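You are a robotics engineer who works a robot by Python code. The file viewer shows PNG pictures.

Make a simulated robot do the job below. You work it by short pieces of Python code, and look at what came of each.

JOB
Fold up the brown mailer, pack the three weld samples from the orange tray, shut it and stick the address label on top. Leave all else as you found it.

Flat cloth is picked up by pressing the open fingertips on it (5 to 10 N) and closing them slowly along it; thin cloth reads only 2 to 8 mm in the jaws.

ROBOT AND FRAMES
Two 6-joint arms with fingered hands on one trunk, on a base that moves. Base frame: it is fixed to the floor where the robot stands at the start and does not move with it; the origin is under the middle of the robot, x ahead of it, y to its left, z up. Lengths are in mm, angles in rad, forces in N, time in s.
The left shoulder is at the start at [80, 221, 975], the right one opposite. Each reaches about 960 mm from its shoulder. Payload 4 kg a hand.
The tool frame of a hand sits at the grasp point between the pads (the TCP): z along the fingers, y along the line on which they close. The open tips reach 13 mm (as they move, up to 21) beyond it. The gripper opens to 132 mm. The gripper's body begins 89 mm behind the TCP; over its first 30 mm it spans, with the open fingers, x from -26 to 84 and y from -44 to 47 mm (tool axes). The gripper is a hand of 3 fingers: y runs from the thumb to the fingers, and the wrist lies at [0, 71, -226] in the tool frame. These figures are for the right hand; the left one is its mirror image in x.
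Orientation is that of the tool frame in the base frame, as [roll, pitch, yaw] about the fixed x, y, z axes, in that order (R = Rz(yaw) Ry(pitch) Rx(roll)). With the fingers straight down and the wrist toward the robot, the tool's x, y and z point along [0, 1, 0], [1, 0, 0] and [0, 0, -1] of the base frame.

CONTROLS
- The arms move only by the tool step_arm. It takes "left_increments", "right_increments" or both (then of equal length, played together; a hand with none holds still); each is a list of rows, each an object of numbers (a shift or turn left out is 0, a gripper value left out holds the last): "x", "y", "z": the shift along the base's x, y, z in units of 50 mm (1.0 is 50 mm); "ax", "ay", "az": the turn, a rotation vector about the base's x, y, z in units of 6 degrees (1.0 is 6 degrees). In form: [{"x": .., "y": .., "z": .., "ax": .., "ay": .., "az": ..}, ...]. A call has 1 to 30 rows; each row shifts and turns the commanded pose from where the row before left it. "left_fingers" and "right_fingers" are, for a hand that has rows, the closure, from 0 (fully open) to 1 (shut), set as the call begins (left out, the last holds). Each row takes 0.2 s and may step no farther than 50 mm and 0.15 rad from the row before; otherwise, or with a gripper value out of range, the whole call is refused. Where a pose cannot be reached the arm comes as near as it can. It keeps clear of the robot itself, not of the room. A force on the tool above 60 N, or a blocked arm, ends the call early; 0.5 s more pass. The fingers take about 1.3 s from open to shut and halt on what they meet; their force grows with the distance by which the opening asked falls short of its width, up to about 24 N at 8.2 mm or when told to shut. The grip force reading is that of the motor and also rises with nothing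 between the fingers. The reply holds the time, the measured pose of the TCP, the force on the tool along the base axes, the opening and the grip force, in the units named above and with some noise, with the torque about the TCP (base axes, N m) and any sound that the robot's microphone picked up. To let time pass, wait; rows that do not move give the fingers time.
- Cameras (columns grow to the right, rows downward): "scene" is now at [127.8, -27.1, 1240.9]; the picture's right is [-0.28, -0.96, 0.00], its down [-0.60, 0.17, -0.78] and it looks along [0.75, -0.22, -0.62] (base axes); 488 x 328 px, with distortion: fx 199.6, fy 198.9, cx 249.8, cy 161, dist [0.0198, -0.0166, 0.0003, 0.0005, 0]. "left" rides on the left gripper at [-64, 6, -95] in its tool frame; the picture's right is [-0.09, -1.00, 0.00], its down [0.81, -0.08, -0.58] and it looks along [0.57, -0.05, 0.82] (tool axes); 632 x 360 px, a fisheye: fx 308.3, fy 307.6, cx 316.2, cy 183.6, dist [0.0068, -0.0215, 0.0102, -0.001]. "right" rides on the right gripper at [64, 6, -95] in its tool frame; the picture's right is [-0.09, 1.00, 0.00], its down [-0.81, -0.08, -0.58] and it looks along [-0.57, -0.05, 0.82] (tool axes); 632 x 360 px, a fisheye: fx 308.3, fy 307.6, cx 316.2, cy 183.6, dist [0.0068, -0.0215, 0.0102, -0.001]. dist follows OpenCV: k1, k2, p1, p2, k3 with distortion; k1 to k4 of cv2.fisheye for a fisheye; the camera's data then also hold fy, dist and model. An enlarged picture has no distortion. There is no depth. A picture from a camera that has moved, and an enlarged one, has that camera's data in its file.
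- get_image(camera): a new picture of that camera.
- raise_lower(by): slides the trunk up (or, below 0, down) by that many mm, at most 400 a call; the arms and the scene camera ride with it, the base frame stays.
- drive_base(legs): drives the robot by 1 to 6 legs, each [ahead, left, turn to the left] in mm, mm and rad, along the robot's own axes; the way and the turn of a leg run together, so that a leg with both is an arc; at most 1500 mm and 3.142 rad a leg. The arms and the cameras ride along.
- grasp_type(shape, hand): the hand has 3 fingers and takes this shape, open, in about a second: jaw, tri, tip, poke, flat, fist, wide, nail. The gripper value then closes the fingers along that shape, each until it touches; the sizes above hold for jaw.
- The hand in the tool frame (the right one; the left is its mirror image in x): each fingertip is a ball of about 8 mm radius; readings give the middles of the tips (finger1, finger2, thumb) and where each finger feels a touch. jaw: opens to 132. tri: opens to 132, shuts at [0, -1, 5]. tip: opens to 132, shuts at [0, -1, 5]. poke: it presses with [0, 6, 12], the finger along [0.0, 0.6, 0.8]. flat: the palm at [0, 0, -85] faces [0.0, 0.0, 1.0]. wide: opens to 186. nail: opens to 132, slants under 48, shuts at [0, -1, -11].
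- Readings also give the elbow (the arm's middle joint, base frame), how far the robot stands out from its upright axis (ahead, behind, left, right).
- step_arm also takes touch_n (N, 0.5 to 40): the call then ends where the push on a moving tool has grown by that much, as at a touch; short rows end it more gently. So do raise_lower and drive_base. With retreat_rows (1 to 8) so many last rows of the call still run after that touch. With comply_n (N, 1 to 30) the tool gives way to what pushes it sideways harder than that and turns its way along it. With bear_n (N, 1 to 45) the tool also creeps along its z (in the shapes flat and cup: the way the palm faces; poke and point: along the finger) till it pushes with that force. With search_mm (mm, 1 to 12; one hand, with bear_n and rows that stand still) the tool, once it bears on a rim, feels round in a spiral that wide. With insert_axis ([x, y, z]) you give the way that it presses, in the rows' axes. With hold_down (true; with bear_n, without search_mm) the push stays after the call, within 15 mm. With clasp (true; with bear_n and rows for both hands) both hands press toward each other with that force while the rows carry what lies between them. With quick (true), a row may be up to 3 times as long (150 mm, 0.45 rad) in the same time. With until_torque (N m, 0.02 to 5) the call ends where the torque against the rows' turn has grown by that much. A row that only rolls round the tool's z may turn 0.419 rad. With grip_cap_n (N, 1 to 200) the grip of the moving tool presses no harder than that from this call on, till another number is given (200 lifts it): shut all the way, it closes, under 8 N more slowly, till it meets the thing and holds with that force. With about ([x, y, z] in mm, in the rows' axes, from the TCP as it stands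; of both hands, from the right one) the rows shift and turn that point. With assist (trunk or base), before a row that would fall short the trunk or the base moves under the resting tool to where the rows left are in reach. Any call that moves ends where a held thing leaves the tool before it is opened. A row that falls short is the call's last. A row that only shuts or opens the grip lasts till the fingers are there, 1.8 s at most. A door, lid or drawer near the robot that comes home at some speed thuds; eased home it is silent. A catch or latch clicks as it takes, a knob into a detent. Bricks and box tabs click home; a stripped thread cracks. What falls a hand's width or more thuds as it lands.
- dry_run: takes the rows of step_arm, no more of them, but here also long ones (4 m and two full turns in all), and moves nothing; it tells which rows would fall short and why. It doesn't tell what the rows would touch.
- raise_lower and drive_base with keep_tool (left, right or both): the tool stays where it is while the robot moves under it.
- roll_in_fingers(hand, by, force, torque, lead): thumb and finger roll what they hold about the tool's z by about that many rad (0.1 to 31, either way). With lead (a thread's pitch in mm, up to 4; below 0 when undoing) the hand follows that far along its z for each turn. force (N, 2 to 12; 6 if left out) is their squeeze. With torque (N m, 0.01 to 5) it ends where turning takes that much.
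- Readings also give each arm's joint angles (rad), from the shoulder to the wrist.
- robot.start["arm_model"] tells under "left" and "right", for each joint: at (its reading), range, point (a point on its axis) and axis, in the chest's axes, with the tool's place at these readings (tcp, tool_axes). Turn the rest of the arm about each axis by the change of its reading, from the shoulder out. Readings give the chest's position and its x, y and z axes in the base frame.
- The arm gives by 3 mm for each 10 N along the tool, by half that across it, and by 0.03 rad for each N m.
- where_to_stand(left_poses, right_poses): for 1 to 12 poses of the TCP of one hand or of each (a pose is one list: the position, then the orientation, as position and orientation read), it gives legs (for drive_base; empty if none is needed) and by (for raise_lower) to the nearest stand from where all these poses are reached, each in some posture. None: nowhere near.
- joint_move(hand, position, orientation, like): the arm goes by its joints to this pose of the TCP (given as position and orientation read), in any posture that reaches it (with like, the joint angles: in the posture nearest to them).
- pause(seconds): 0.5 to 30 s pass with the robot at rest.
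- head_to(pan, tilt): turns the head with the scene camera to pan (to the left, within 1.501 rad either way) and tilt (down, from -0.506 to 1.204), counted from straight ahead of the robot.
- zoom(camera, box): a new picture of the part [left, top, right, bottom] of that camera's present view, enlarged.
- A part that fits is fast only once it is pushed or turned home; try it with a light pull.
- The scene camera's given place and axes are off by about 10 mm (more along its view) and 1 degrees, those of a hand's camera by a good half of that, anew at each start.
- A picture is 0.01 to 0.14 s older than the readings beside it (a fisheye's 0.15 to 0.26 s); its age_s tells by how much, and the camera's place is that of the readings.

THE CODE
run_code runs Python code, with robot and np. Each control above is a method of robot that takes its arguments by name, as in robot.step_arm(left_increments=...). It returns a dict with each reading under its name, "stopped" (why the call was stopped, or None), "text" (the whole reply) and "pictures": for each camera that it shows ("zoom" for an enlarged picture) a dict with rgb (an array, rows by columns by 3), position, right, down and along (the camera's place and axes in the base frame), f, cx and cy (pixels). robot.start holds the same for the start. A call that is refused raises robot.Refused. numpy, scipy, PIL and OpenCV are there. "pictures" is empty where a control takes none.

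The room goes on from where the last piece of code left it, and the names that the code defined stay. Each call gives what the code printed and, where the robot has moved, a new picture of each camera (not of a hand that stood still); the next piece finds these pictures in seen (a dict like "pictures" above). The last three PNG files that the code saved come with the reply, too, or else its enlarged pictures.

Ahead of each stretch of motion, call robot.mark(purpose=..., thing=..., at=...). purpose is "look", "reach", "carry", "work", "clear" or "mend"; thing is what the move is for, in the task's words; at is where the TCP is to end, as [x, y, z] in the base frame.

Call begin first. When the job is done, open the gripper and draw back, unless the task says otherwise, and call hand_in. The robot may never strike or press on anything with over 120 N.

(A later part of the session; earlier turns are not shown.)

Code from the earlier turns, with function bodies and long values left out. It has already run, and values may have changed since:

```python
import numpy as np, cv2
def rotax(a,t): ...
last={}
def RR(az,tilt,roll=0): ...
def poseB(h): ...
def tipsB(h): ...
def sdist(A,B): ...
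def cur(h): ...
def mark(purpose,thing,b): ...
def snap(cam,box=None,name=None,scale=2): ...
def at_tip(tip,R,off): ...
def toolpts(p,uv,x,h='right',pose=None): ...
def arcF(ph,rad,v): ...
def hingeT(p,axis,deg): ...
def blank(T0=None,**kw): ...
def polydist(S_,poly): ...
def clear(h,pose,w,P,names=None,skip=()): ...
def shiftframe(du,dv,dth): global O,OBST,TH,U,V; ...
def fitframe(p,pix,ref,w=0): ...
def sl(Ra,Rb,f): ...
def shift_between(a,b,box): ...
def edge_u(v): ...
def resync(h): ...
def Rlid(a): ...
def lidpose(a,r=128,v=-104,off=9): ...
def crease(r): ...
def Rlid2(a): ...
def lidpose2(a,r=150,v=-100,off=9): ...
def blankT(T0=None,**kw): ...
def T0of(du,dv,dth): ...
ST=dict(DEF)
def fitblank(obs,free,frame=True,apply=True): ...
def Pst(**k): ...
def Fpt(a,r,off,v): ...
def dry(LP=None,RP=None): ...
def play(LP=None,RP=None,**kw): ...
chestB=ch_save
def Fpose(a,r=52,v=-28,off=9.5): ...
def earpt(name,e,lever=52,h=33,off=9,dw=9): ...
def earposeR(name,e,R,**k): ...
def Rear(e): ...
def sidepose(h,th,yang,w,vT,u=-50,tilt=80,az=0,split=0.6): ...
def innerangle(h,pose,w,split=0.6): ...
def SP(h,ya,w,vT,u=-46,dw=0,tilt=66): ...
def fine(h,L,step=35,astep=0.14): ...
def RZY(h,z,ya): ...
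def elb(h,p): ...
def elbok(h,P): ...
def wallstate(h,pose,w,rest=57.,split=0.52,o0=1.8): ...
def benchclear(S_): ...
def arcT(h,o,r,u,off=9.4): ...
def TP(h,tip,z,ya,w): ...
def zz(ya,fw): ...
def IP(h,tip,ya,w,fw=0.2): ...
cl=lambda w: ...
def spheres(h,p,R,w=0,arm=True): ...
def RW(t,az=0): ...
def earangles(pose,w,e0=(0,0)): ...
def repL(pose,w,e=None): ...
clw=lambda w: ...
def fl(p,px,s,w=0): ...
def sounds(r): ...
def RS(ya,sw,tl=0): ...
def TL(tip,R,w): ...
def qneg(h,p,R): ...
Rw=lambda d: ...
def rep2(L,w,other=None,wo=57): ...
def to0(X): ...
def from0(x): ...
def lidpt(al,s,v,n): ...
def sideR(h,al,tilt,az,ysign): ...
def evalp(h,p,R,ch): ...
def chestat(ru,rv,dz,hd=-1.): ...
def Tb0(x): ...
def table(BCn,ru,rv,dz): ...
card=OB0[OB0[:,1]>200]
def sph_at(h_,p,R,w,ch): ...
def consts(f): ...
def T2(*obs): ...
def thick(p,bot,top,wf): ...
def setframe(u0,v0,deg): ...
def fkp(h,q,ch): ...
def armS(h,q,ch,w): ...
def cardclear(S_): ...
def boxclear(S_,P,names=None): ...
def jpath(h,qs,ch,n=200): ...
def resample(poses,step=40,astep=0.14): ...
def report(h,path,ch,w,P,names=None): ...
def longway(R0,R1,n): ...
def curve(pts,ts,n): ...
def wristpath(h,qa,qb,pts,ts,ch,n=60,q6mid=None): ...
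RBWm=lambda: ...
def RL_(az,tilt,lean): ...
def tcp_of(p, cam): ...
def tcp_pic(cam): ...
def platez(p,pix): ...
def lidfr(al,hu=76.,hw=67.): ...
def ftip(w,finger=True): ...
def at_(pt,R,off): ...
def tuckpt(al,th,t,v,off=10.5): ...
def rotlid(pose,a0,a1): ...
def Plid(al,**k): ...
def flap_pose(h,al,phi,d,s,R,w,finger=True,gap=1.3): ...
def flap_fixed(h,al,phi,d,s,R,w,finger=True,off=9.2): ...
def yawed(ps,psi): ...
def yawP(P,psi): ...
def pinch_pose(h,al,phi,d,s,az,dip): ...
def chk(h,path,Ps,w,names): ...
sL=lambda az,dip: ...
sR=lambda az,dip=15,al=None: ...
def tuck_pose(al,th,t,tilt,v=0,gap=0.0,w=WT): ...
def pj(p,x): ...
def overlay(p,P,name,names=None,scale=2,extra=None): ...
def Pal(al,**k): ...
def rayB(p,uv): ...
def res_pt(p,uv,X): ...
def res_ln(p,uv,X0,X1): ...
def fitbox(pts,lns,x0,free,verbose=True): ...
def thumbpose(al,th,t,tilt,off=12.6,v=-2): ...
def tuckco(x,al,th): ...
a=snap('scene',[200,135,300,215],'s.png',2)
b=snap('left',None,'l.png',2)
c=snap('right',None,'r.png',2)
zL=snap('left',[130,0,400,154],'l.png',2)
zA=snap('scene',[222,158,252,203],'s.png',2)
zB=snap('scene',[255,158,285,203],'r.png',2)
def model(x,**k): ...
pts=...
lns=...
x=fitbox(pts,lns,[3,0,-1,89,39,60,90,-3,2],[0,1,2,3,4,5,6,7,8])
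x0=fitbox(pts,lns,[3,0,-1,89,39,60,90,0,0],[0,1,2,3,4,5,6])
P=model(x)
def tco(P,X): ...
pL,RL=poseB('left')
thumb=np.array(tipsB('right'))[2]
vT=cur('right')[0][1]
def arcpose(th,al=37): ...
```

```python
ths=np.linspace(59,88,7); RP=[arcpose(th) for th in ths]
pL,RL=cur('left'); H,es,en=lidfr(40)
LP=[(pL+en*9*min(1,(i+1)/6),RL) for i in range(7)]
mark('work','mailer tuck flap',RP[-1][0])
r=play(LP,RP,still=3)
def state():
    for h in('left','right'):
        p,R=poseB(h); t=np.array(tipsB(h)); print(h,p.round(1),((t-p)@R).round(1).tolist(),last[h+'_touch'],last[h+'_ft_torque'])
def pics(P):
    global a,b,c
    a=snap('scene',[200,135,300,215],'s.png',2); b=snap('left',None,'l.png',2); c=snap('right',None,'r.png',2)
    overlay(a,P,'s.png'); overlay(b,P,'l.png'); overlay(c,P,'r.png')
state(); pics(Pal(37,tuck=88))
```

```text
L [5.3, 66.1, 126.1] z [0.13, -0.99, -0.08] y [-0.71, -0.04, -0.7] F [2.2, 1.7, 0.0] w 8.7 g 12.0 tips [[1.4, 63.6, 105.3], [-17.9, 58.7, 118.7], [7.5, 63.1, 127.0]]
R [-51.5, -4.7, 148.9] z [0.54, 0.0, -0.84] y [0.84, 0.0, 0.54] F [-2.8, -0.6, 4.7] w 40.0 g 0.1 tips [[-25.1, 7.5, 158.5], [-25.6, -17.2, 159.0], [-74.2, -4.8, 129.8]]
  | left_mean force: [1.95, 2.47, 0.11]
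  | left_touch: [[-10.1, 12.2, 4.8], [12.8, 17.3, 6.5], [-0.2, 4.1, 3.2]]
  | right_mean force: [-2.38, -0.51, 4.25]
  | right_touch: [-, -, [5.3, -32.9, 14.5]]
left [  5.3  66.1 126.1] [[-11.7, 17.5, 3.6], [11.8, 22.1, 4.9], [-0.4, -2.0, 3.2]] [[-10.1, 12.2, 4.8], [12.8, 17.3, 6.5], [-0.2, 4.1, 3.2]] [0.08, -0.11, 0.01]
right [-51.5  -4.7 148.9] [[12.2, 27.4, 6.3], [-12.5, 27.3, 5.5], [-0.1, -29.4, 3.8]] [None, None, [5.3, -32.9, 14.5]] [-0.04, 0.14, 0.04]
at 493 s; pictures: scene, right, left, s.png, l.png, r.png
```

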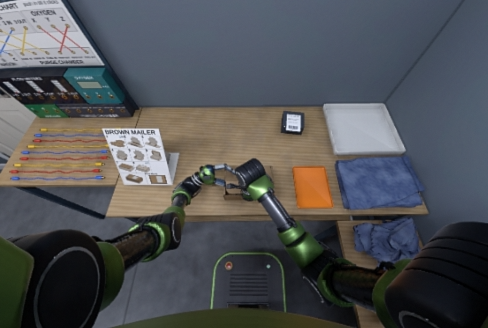

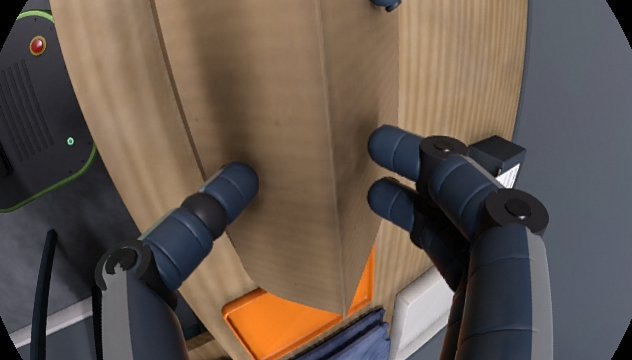

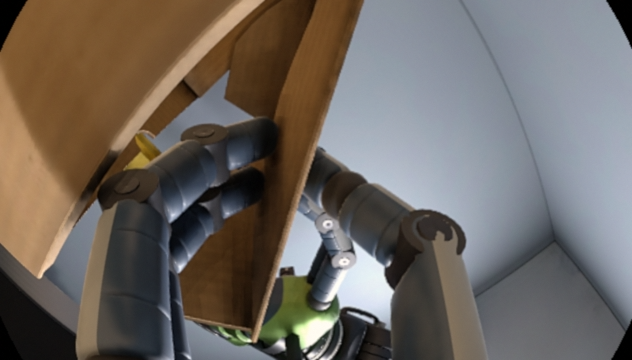

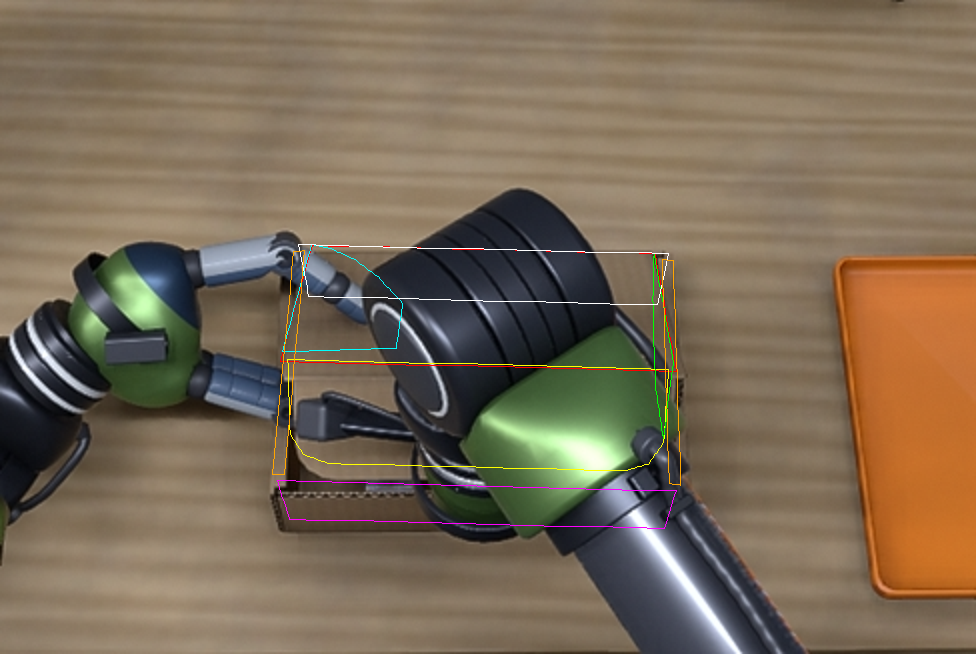

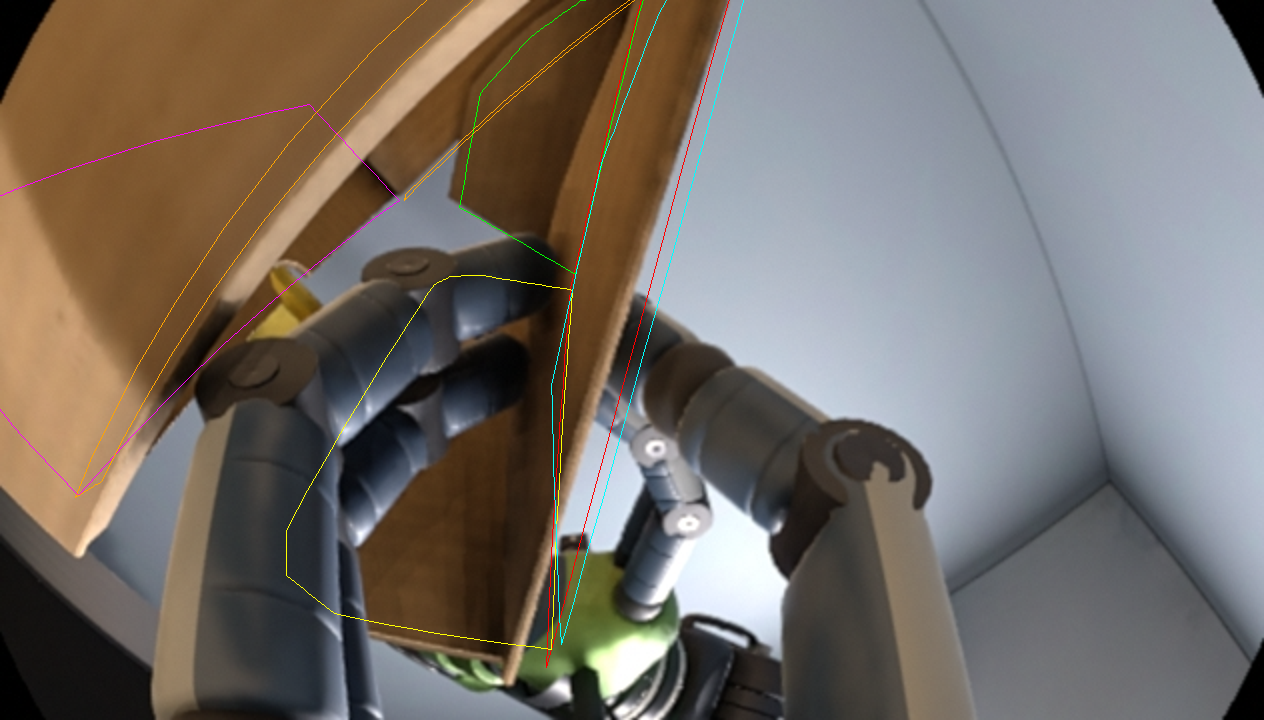

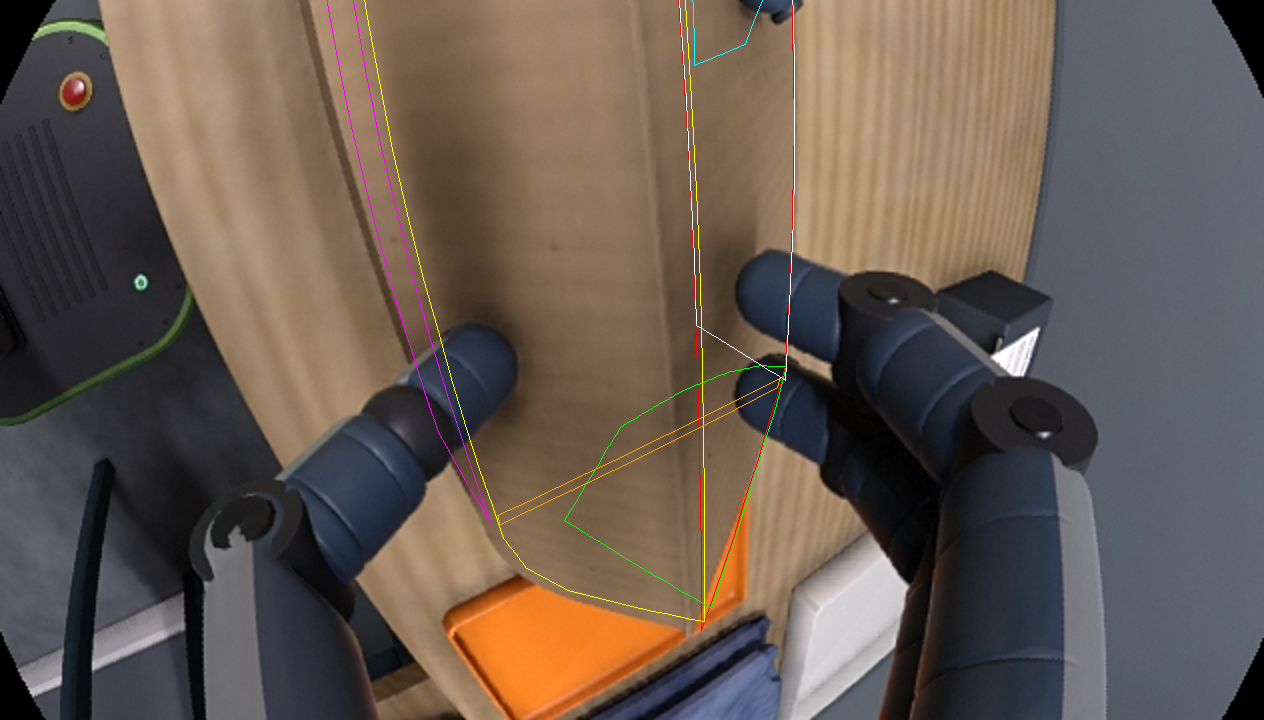

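```python
zL=snap('left',[130,0,400,154],'l.png',2)
zA=snap('scene',[222,158,252,203],'s.png',2)
zL2=snap('left',[120,200,340,359],'r.png',2)
zB=snap('scene',[255,158,285,203],None,2)
```

```text
at 493 s; pictures: l.png, s.png, r.png
```

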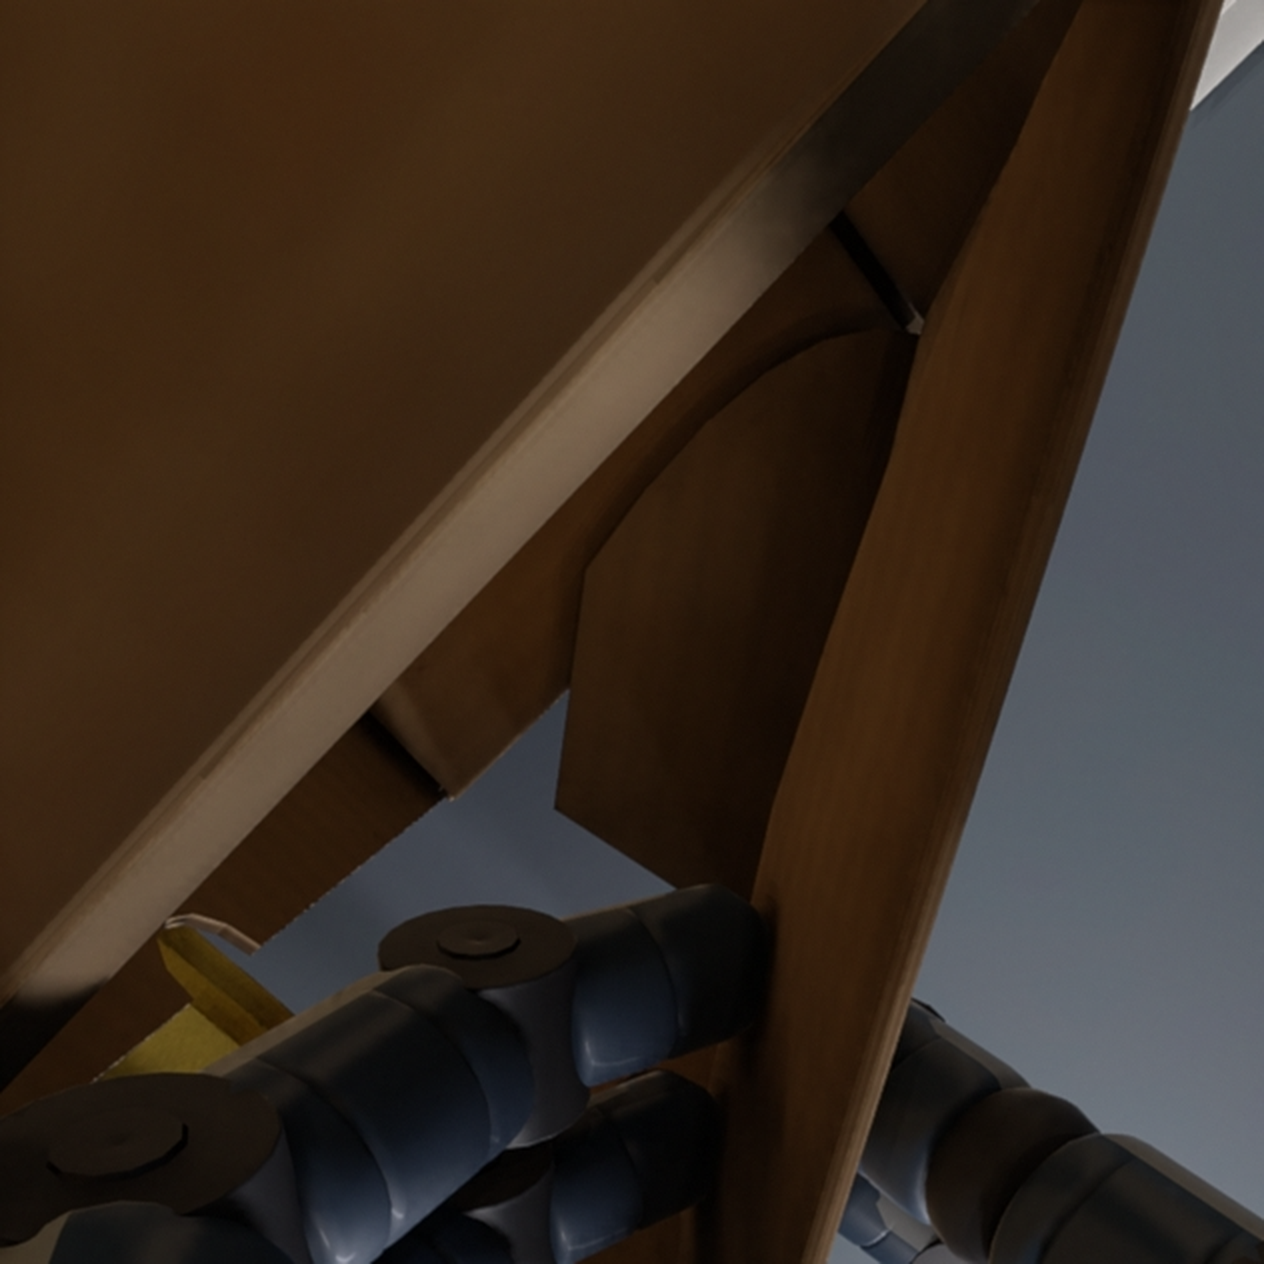

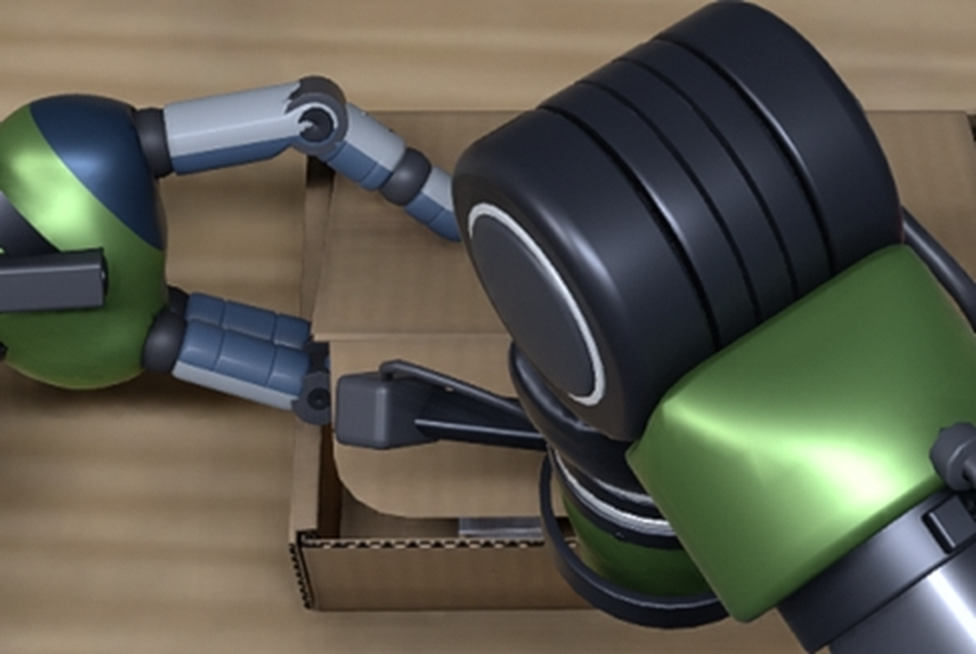

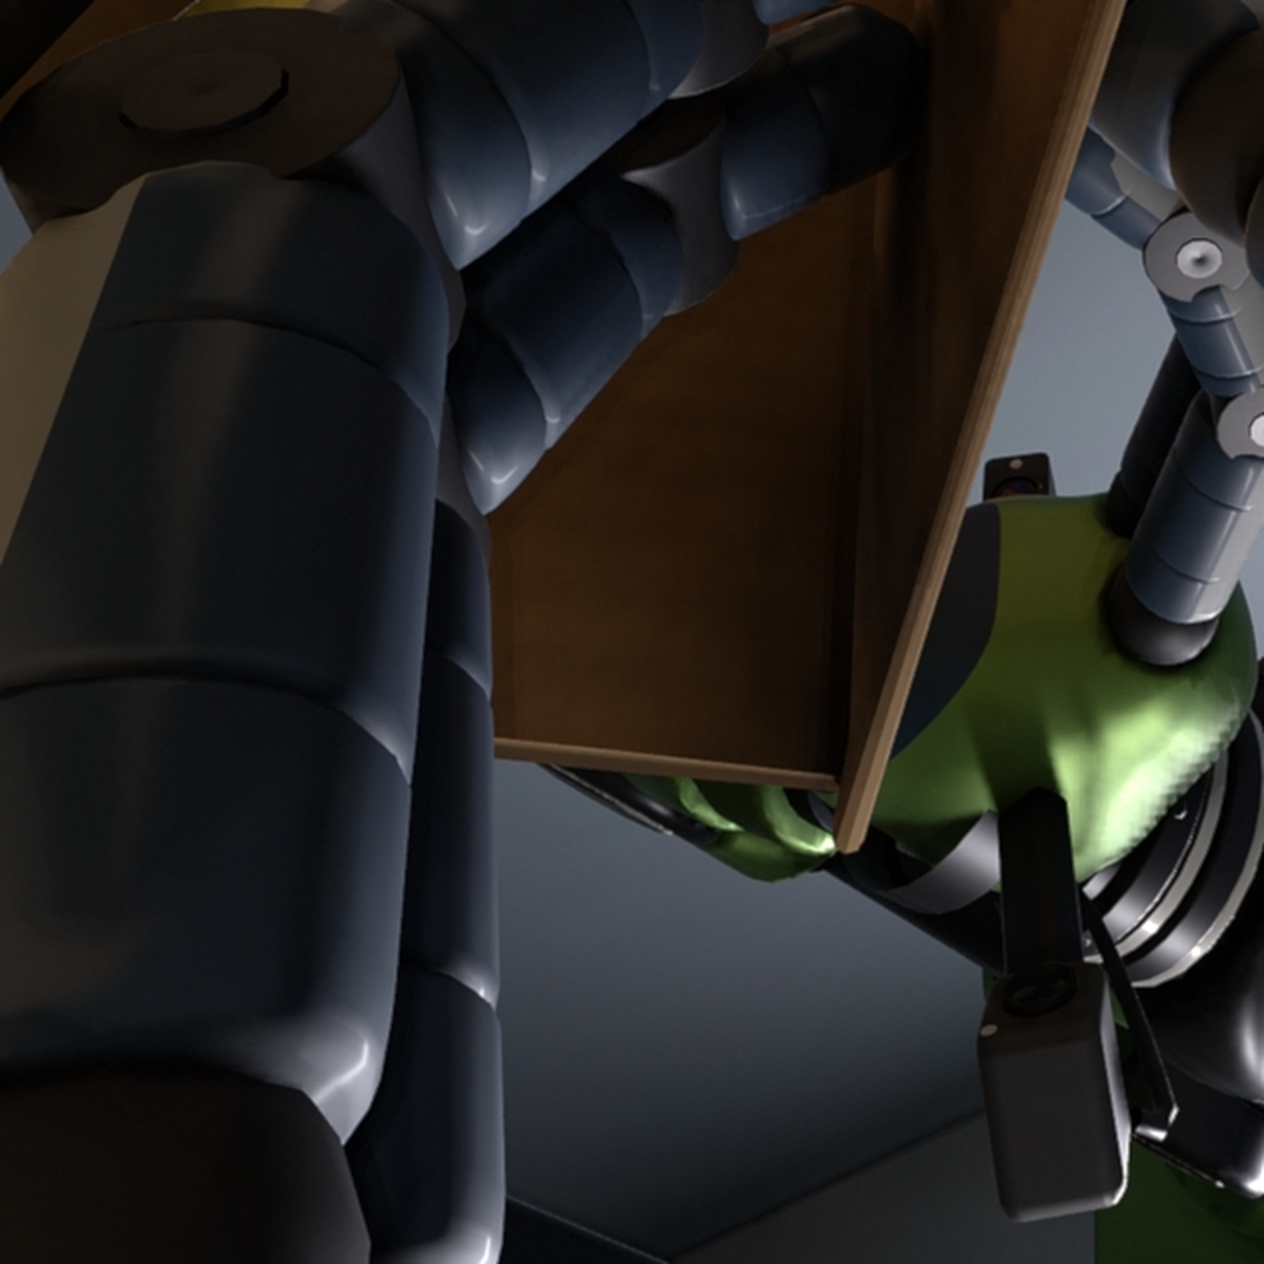

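```python
pts=[(zA,(313,337),'lid',2),(zA,(298,537),'F',2),(zA,(311,608),'F',3),(zA,(968,116),'lid',0),
     (zL2,(848,852),'lid',2),(zL2,(838,782),'tuck',7),(zL,(450,797),'F',1),(c,(690,632),'lid',1),(zL,(555,806),'dR',5),(zL,(916,326),'bR',2)]
lns=[(zA,(400,111),'lid',0,3),(zA,(550,610),'F',0,3),(zA,(540,542),'F',1,2),(zA,(450,517),'tuck',3,4),
     (c,(306,10),'tuck',3,4),(c,(392,340),'tuck',3,4),(c,(634,20),'lid',1,2),(c,(668,340),'lid',1,2),
     (zL,(265,942),'F',1,2),(zL,(1205,50),'lid',2,3),(zL,(855,1160),'lid',2,3),
     (zL,(540,718),'bR',1,2),(zL2,(500,748),'tuck',6,7)]
lw=[(zL,(1040,0),'bL',1,2),(zL,(120,968),'bL',1,2)]
x=fitbox(pts,lns+lw,[0,0,0,89,37,80,90,0,0],[0,1,2,3,4,5,6,7,8])
x1=fitbox(pts,lns,[0,0,0,89,37,80,90,0,0],[0,1,2,3,4,5,6,7,8])
x0=fitbox(pts,lns,[0,0,0,89,37,80,90,0,0],[0,1,2,3,4,5,6])
thumb=np.array(tipsB('right'))[2]
for xx in (x,x1,x0): print(tco(model(xx),thumb))
P=model(x1); overlay(a,P,'s.png'); overlay(b,P,'l.png'); overlay(c,P,'r.png')
```

```text
[-3.6  3.4  2.2 88.7 34.7 82.9 90.6 -0.   1.2] [1.4, 0.8, 2.6, 3.7, 1.5, 2.7, 1.8, 2.0, 2.5, 6.0, 0.2, 2.2, 1.8, 1.8, 0.3, 2.3, 0.8, 1.1, 1.3, 0.8, 0.6, 2.2, 1.1, 0.0, 0.1]
[-3.5  3.5  2.3 88.7 34.8 83.1 90.6 -0.   1.2] [1.5, 0.8, 2.6, 3.8, 1.5, 2.7, 1.8, 2.0, 2.6, 5.9, 0.3, 2.2, 1.9, 1.7, 0.4, 2.5, 0.7, 1.0, 1.3, 0.8, 0.6, 2.2, 1.1]
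[-3.   2.   1.6 88.  35.1 80.  89.9  0.   0. ] [3.1, 0.5, 3.7, 2.9, 2.2, 1.7, 2.3, 2.8, 3.1, 6.3, 0.3, 2.0, 1.6, 2.1, 0.2, 1.5, 0.2, 0.5, 0.9, 3.2, 2.4, 2.1, 1.0]
(array([-45.4,  -1.4, 151.7]), np.float64(35.6), np.float64(7.0), np.float64(-48.1))
(array([-45.3,  -1.3, 151.7]), np.float64(35.6), np.float64(7.1), np.float64(-48.3))
(array([-43.7,   0.9, 150. ]), np.float64(36.0), np.float64(7.3), np.float64(-44.9))
at 493 s; pictures: s.png, l.png, r.png
```

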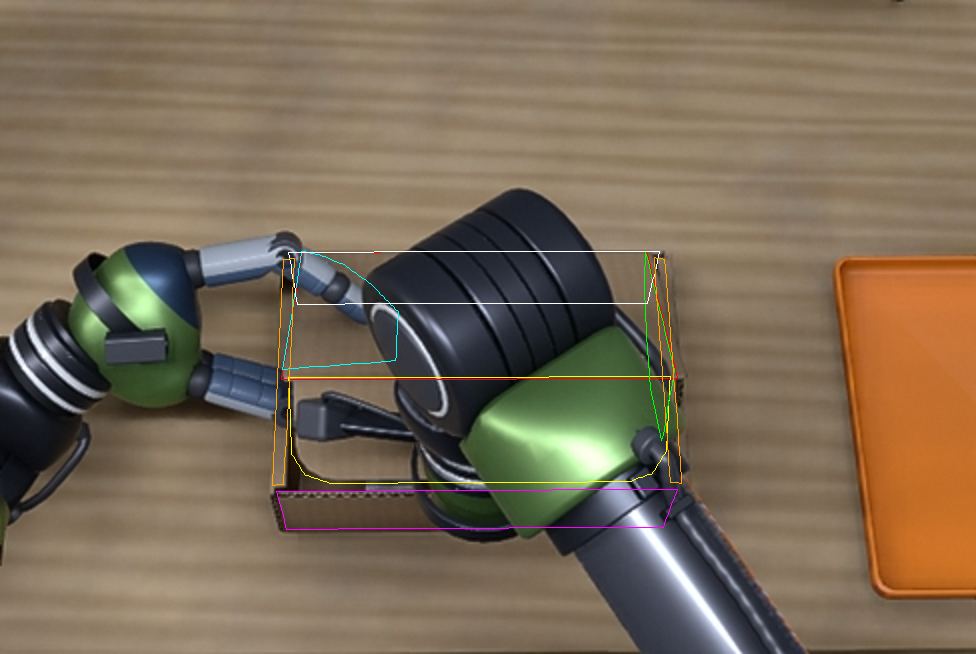

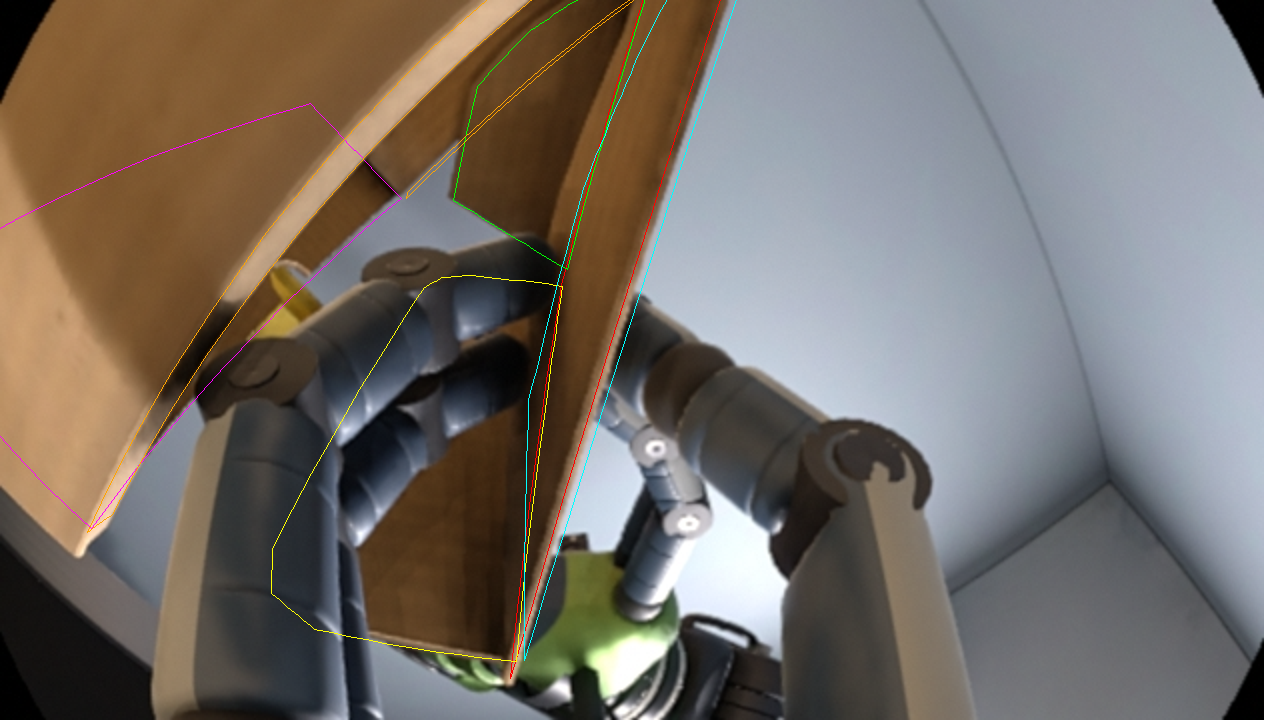

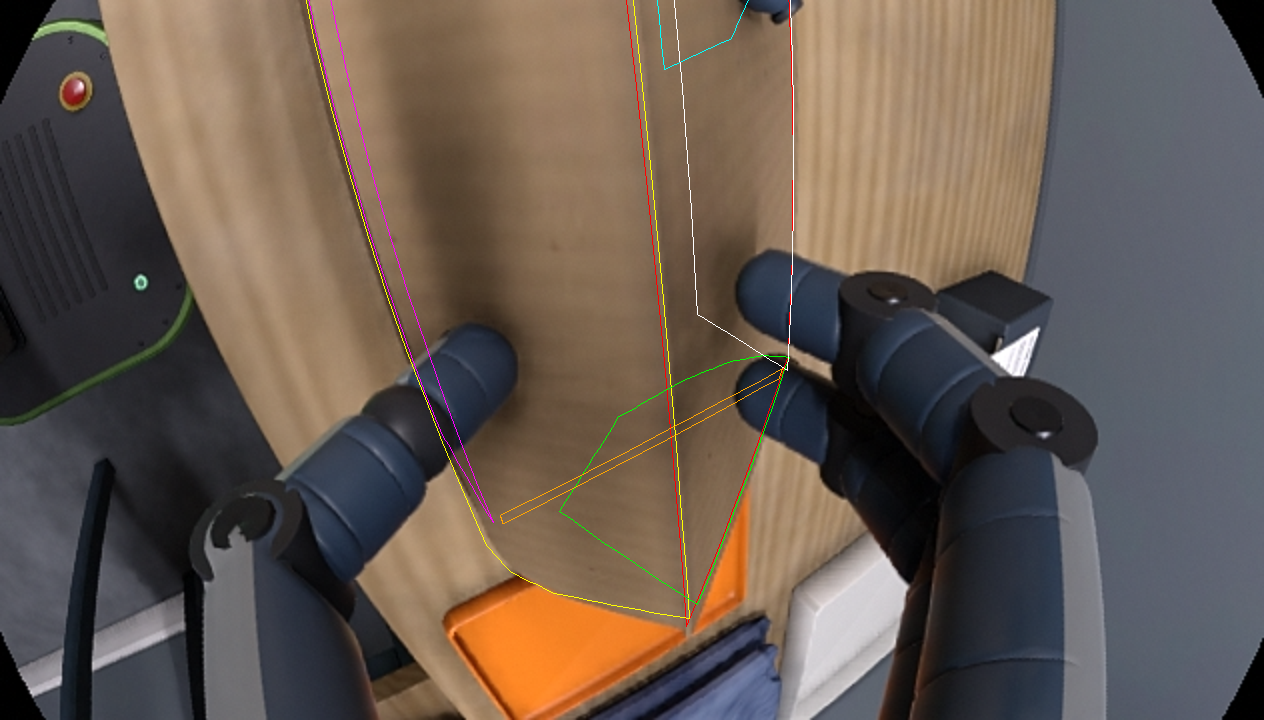

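```python
shiftframe(-3.5,3,2.0); cardB=Tb0(card); ch=chestB()
ST.update(lid=180-89-35,tuck=82)
tp=np.array(tipsB('right')); print(tuckco(tp[2],35,82),cur('right')[0],poseB('right')[0])
vT=cur('right')[0][1]; WG=32
def arcpose(th,al=35):
    f=(th-82)/25; tilt=32.8-5.3*f; t=35.6-8*np.radians(th-82+5.3*f)+2*f
    return at_(tuckpt(al,th,t,vT,7.8),RR(0,tilt),np.array([0,-WG/2-9.3,4.]))
H,es,en=lidfr(35)
for th in (82,88,95,101,107):
    p,R=arcpose(th); fg=p+R@np.array([0,WG/2+7.4,5.9]); m,q=evalp('right',p,R,ch)
    print(th,p.round(1),'m %.2f'%m,'finger s,n',((fg-H)@es).round(1),((fg-H)@en).round(1))
print([( ((t-H)@es).round(1),((t-H)@en).round(1),t[1].round(0)) for t in np.array(tipsB('left'))])
print([( ((t-H)@es).round(1),((t-H)@en).round(1),t[1].round(0)) for t in tp])
pL,RL=poseB('left'); print(boxclear(spheres('left',pL,RL,24,False),Pal(35,tuck=107),['tuck','bL']))
```

```text
(np.float64(34.09475666043278), np.float64(6.695548859195069)) [-46.59261604  -5.87752158 150.17565795] [-48.285412    -6.02496228 148.92305551]
82 [-53.7  -5.9 146.5] m 0.11 finger s,n 137.5 -10.2
88 [-50.6  -5.9 143.5] m 0.10 finger s,n 132.9 -9.1
95 [-46.9  -5.9 140.4] m 0.08 finger s,n 127.5 -8.4
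101 [-43.4  -5.9 138.1] m 0.07 finger s,n 123.0 -8.1
107 [-39.9  -5.9 136.1] m 0.05 finger s,n 118.5 -8.1
[(np.float64(78.5), np.float64(8.2), np.float64(60.0)), (np.float64(102.1), np.float64(8.4), np.float64(56.0)), (np.float64(86.0), np.float64(-13.0), np.float64(60.0))]
[(np.float64(132.3), np.float64(-19.1), np.float64(5.0)), (np.float64(133.7), np.float64(-18.7), np.float64(-19.0)), (np.float64(156.4), np.float64(32.8), np.float64(-5.0))]
{'tuck': 13.5, 'bL': 14.2}
at 493 s; pictures: none, as the robot has not moved
```

```python
WG=34
RP=[arcpose(th) for th in (85,90,95,99,103,107)]
mark('work','mailer tuck flap',RP[-1][0])
r=play(None,RP,rf=cl(WG),still=3)
state(); pics(Pal(35,tuck=107))
```

```text
R [-42.3, -6.7, 137.4] z [0.46, 0.01, -0.89] y [0.89, 0.0, 0.46] F [-3.2, 0.3, 6.6] w 34.2 g 2.2 tips [[-18.0, 5.9, 145.0], [-17.5, -18.8, 144.3], [-62.0, -6.4, 123.8]]
  | left_mean force: [2.2, 0.4, -3.19]
  | left_touch: [[-9.9, 11.9, 5.4], [13.2, 18.0, 5.6], [-1.2, 4.7, 2.9]]
  | right_mean force: [-3.6, -0.65, 8.07]
  | right_touch: [[12.0, 18.7, 7.7], [-11.1, 19.1, 7.5], [0.3, -19.9, 8.8]]
left [  9.6  61.7 126.1] [[-11.7, 17.5, 3.6], [12.4, 23.0, 5.4], [0.1, -0.8, 2.7]] [[-9.9, 11.9, 5.4], [13.2, 18.0, 5.6], [-1.2, 4.7, 2.9]] [0.1, -0.18, 0.05]
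right [-42.3  -6.7 137.4] [[12.5, 25.0, 4.7], [-12.2, 25.1, 5.3], [0.3, -23.8, 2.9]] [[12.0, 18.7, 7.7], [-11.1, 19.1, 7.5], [0.3, -19.9, 8.8]] [0.01, 0.03, -0.01]
at 495 s; pictures: scene, right, s.png, l.png, r.png
```

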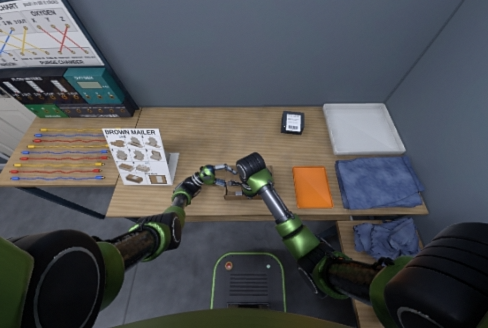

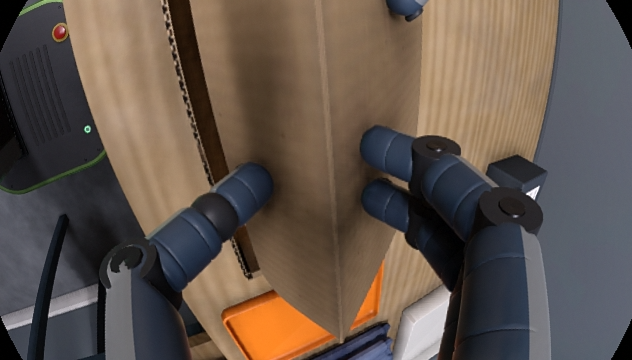

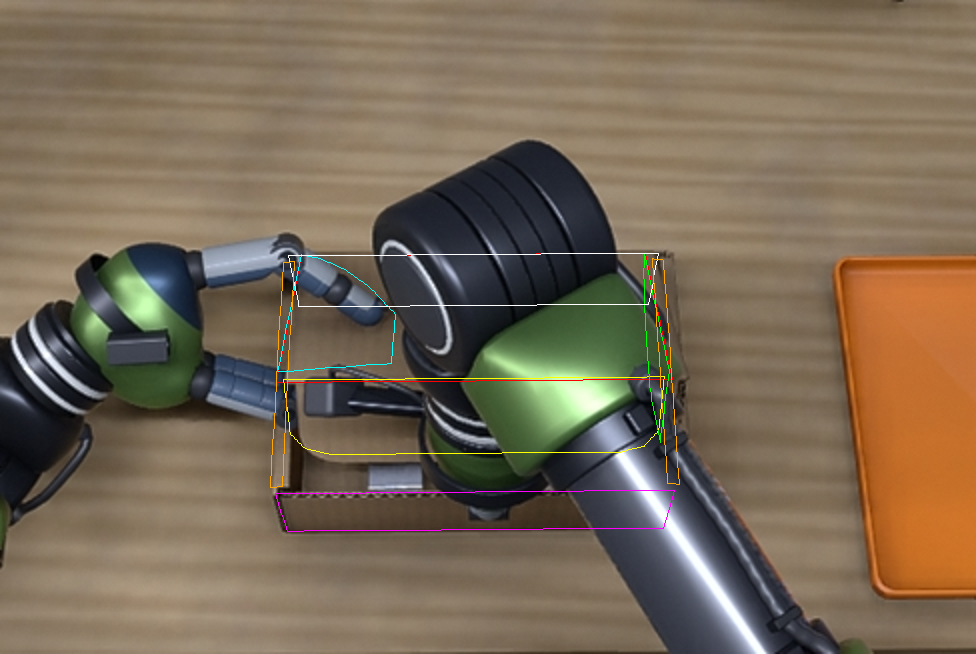

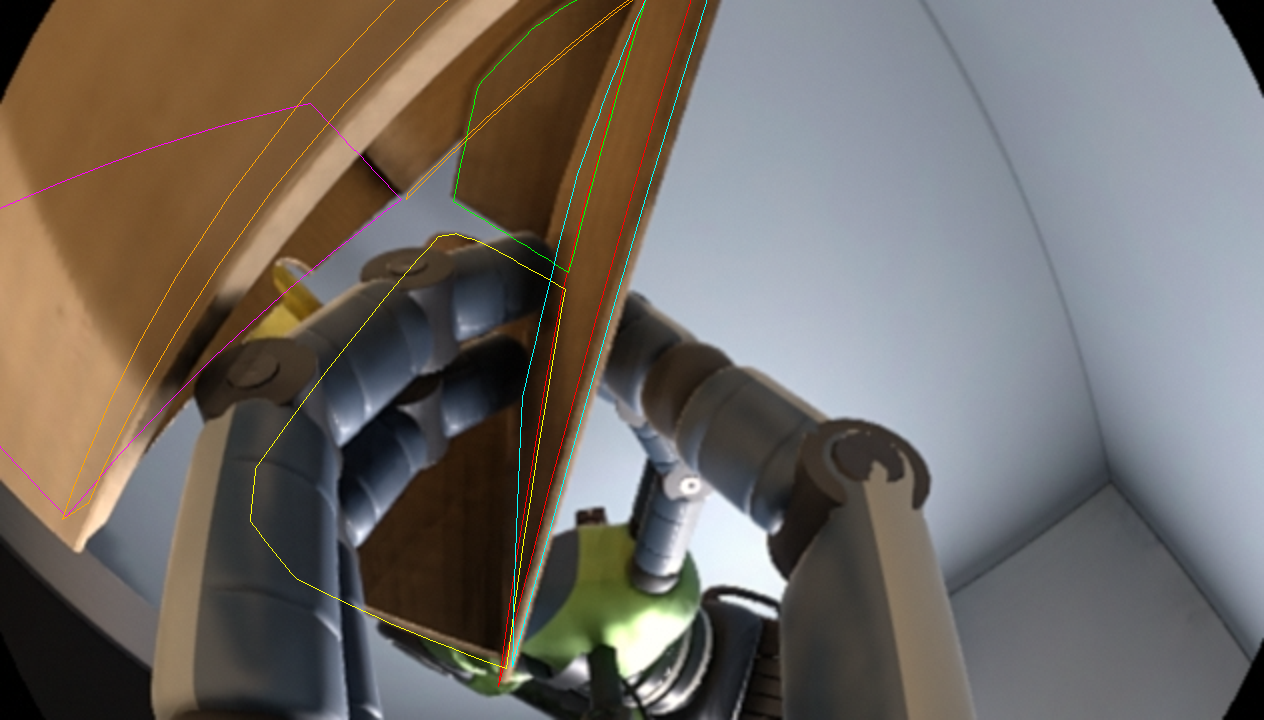

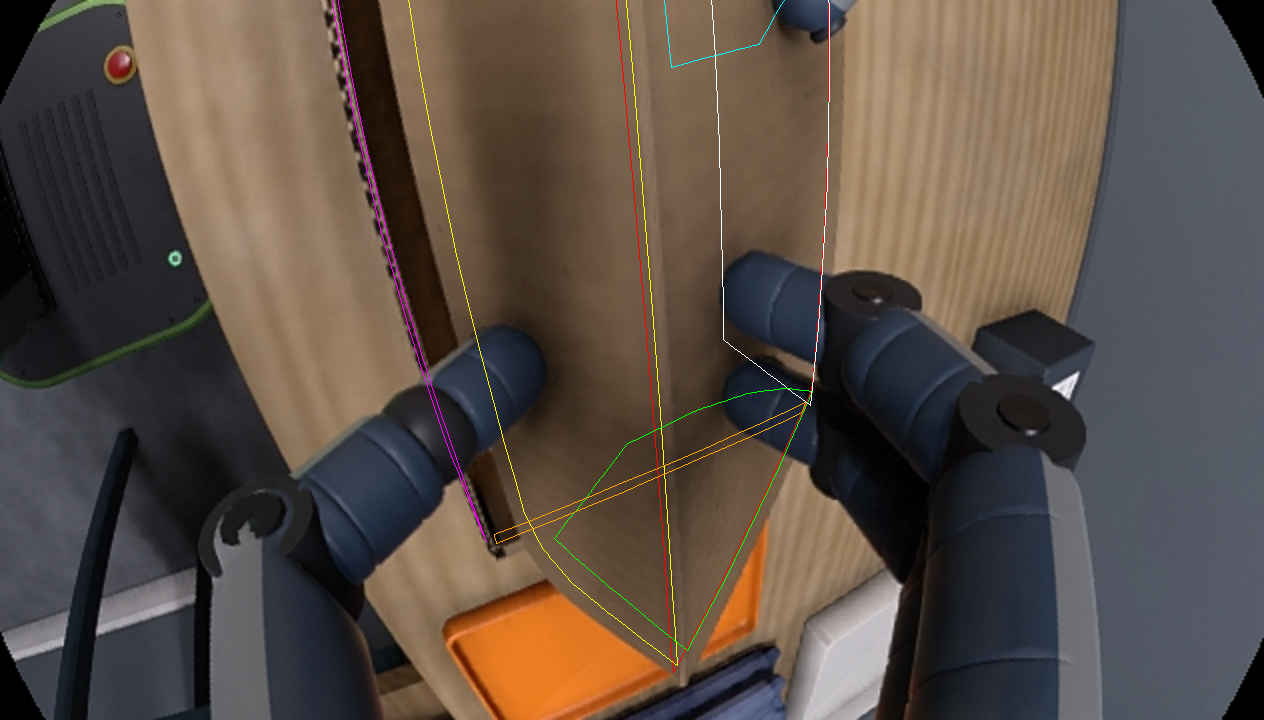

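```python
pL,RL=cur('left'); print(pL,poseB('left')[0])
path=[(pL+np.array([0,d,0]),RL) for d in (0,20,40,60,70,80,90)]
report('left',path,ch,26,Pal(35,tuck=105,dL=120),['bL','dL','lid','tuck'])
path=[(pL+np.array([-0.25*max(0,d-40),d,0]),RL) for d in (60,70,80,90)]
report('left',path,ch,26,Pal(35,tuck=105,dL=120),['bL','dL','lid','tuck'])
```

```text
[  8.71599761  59.81490282 125.3549249 ] [  9.57942576  61.65302936 126.12305551]
0 [  9.  60. 125.] z [ 0.09 -0.99 -0.07] m 0.45 [ 0.18  0.25  0.55  2.17 -1.56  1.59] dL -9.1 card 80 low 28
1 [  9.  80. 125.] z [ 0.09 -0.99 -0.07] m 0.41 [ 0.24  0.27  0.51  2.13 -1.6   1.61] dL -8.6 card 67 low 28
2 [  9. 100. 125.] z [ 0.09 -0.99 -0.07] m 0.37 [ 0.29  0.3   0.46  2.09 -1.64  1.61] dL -7.5 card 56 low 28
3 [  9. 120. 125.] z [ 0.09 -0.99 -0.07] m 0.32 [ 0.35  0.35  0.39  2.05 -1.69  1.6 ] lid 4.0 card 48 low 28
4 [  9. 130. 125.] z [ 0.09 -0.99 -0.07] m 0.28 [ 0.37  0.38  0.32  2.03 -1.72  1.58] lid 12.7 card 45 low 28
5 [  9. 140. 125.] NO IK
6 [  9. 150. 125.] NO IK
0 [  4. 120. 125.] z [ 0.09 -0.99 -0.07] m 0.33 [ 0.35  0.31  0.45  2.05 -1.68  1.62] lid 5.9 card 52 low 28
1 [  1. 130. 125.] z [ 0.09 -0.99 -0.07] m 0.31 [ 0.38  0.32  0.44  2.03 -1.7   1.63] lid 14.6 card 51 low 28
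2 [ -1. 140. 125.] z [ 0.09 -0.99 -0.07] m 0.29 [ 0.41  0.33  0.42  2.01 -1.72  1.63] lid 24.1 card 51 low 28
3 [ -4. 150. 125.] z [ 0.09 -0.99 -0.07] m 0.27 [ 0.43  0.34  0.4   1.99 -1.74  1.63] lid 33.8 card 52 low 28
at 495 s; pictures: none, as the robot has not moved
```

```python
pL,RL=cur('left')
LP=[(pL+np.array([-0.3*max(0,d-40),d,0]),RL) for d in (0,3,14,28,44,62,80)]
RP=[cur('right')]*len(LP)
mark('clear','mailer lid',LP[-1][0])
WG=30.5
r=play(LP,RP,lf=cl(26),rf=cl(WG),still=3)
state(); pics(Pal(35,tuck=107,dL=120))
```

```text
L [-2.0, 141.8, 125.5] z [0.09, -0.99, -0.08] y [-0.72, -0.01, -0.69] F [-0.1, -0.1, -0.8] w 26.7 g 0.0 tips [[-8.6, 137.7, 101.9], [-25.3, 134.6, 119.4], [14.5, 138.1, 140.8]]
R [-40.4, -6.1, 136.0] z [0.47, 0.01, -0.88] y [0.88, 0.0, 0.47] F [-1.8, 1.9, 2.8] w 33.4 g 5.1 tips [[-17.1, 6.2, 143.7], [-15.7, -18.2, 142.9], [-60.1, -5.8, 122.4]]
  | left_mean force: [0.08, -0.03, 0.02]
  | right_mean force: [-2.17, 1.03, 2.18]
  | right_touch: [[10.8, 17.5, 8.6], [-11.9, 18.0, 7.7], [0.7, -18.7, 9.6]]
left [ -2.  141.8 125.5] [[-11.9, 21.2, 5.2], [12.5, 21.1, 5.4], [0.0, -22.4, 4.0]] [[-9.9, 11.9, 5.4], [13.2, 18.0, 5.6], [-1.2, 4.7, 2.9]] [0.0, -0.04, -0.03]
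right [-40.4  -6.1 136. ] [[12.2, 24.2, 4.2], [-12.2, 25.1, 5.3], [0.3, -23.8, 2.9]] [[10.8, 17.5, 8.6], [-11.9, 18.0, 7.7], [0.7, -18.7, 9.6]] [0.01, 0.06, 0.01]
at 502 s; pictures: scene, left, s.png, l.png, r.png
```

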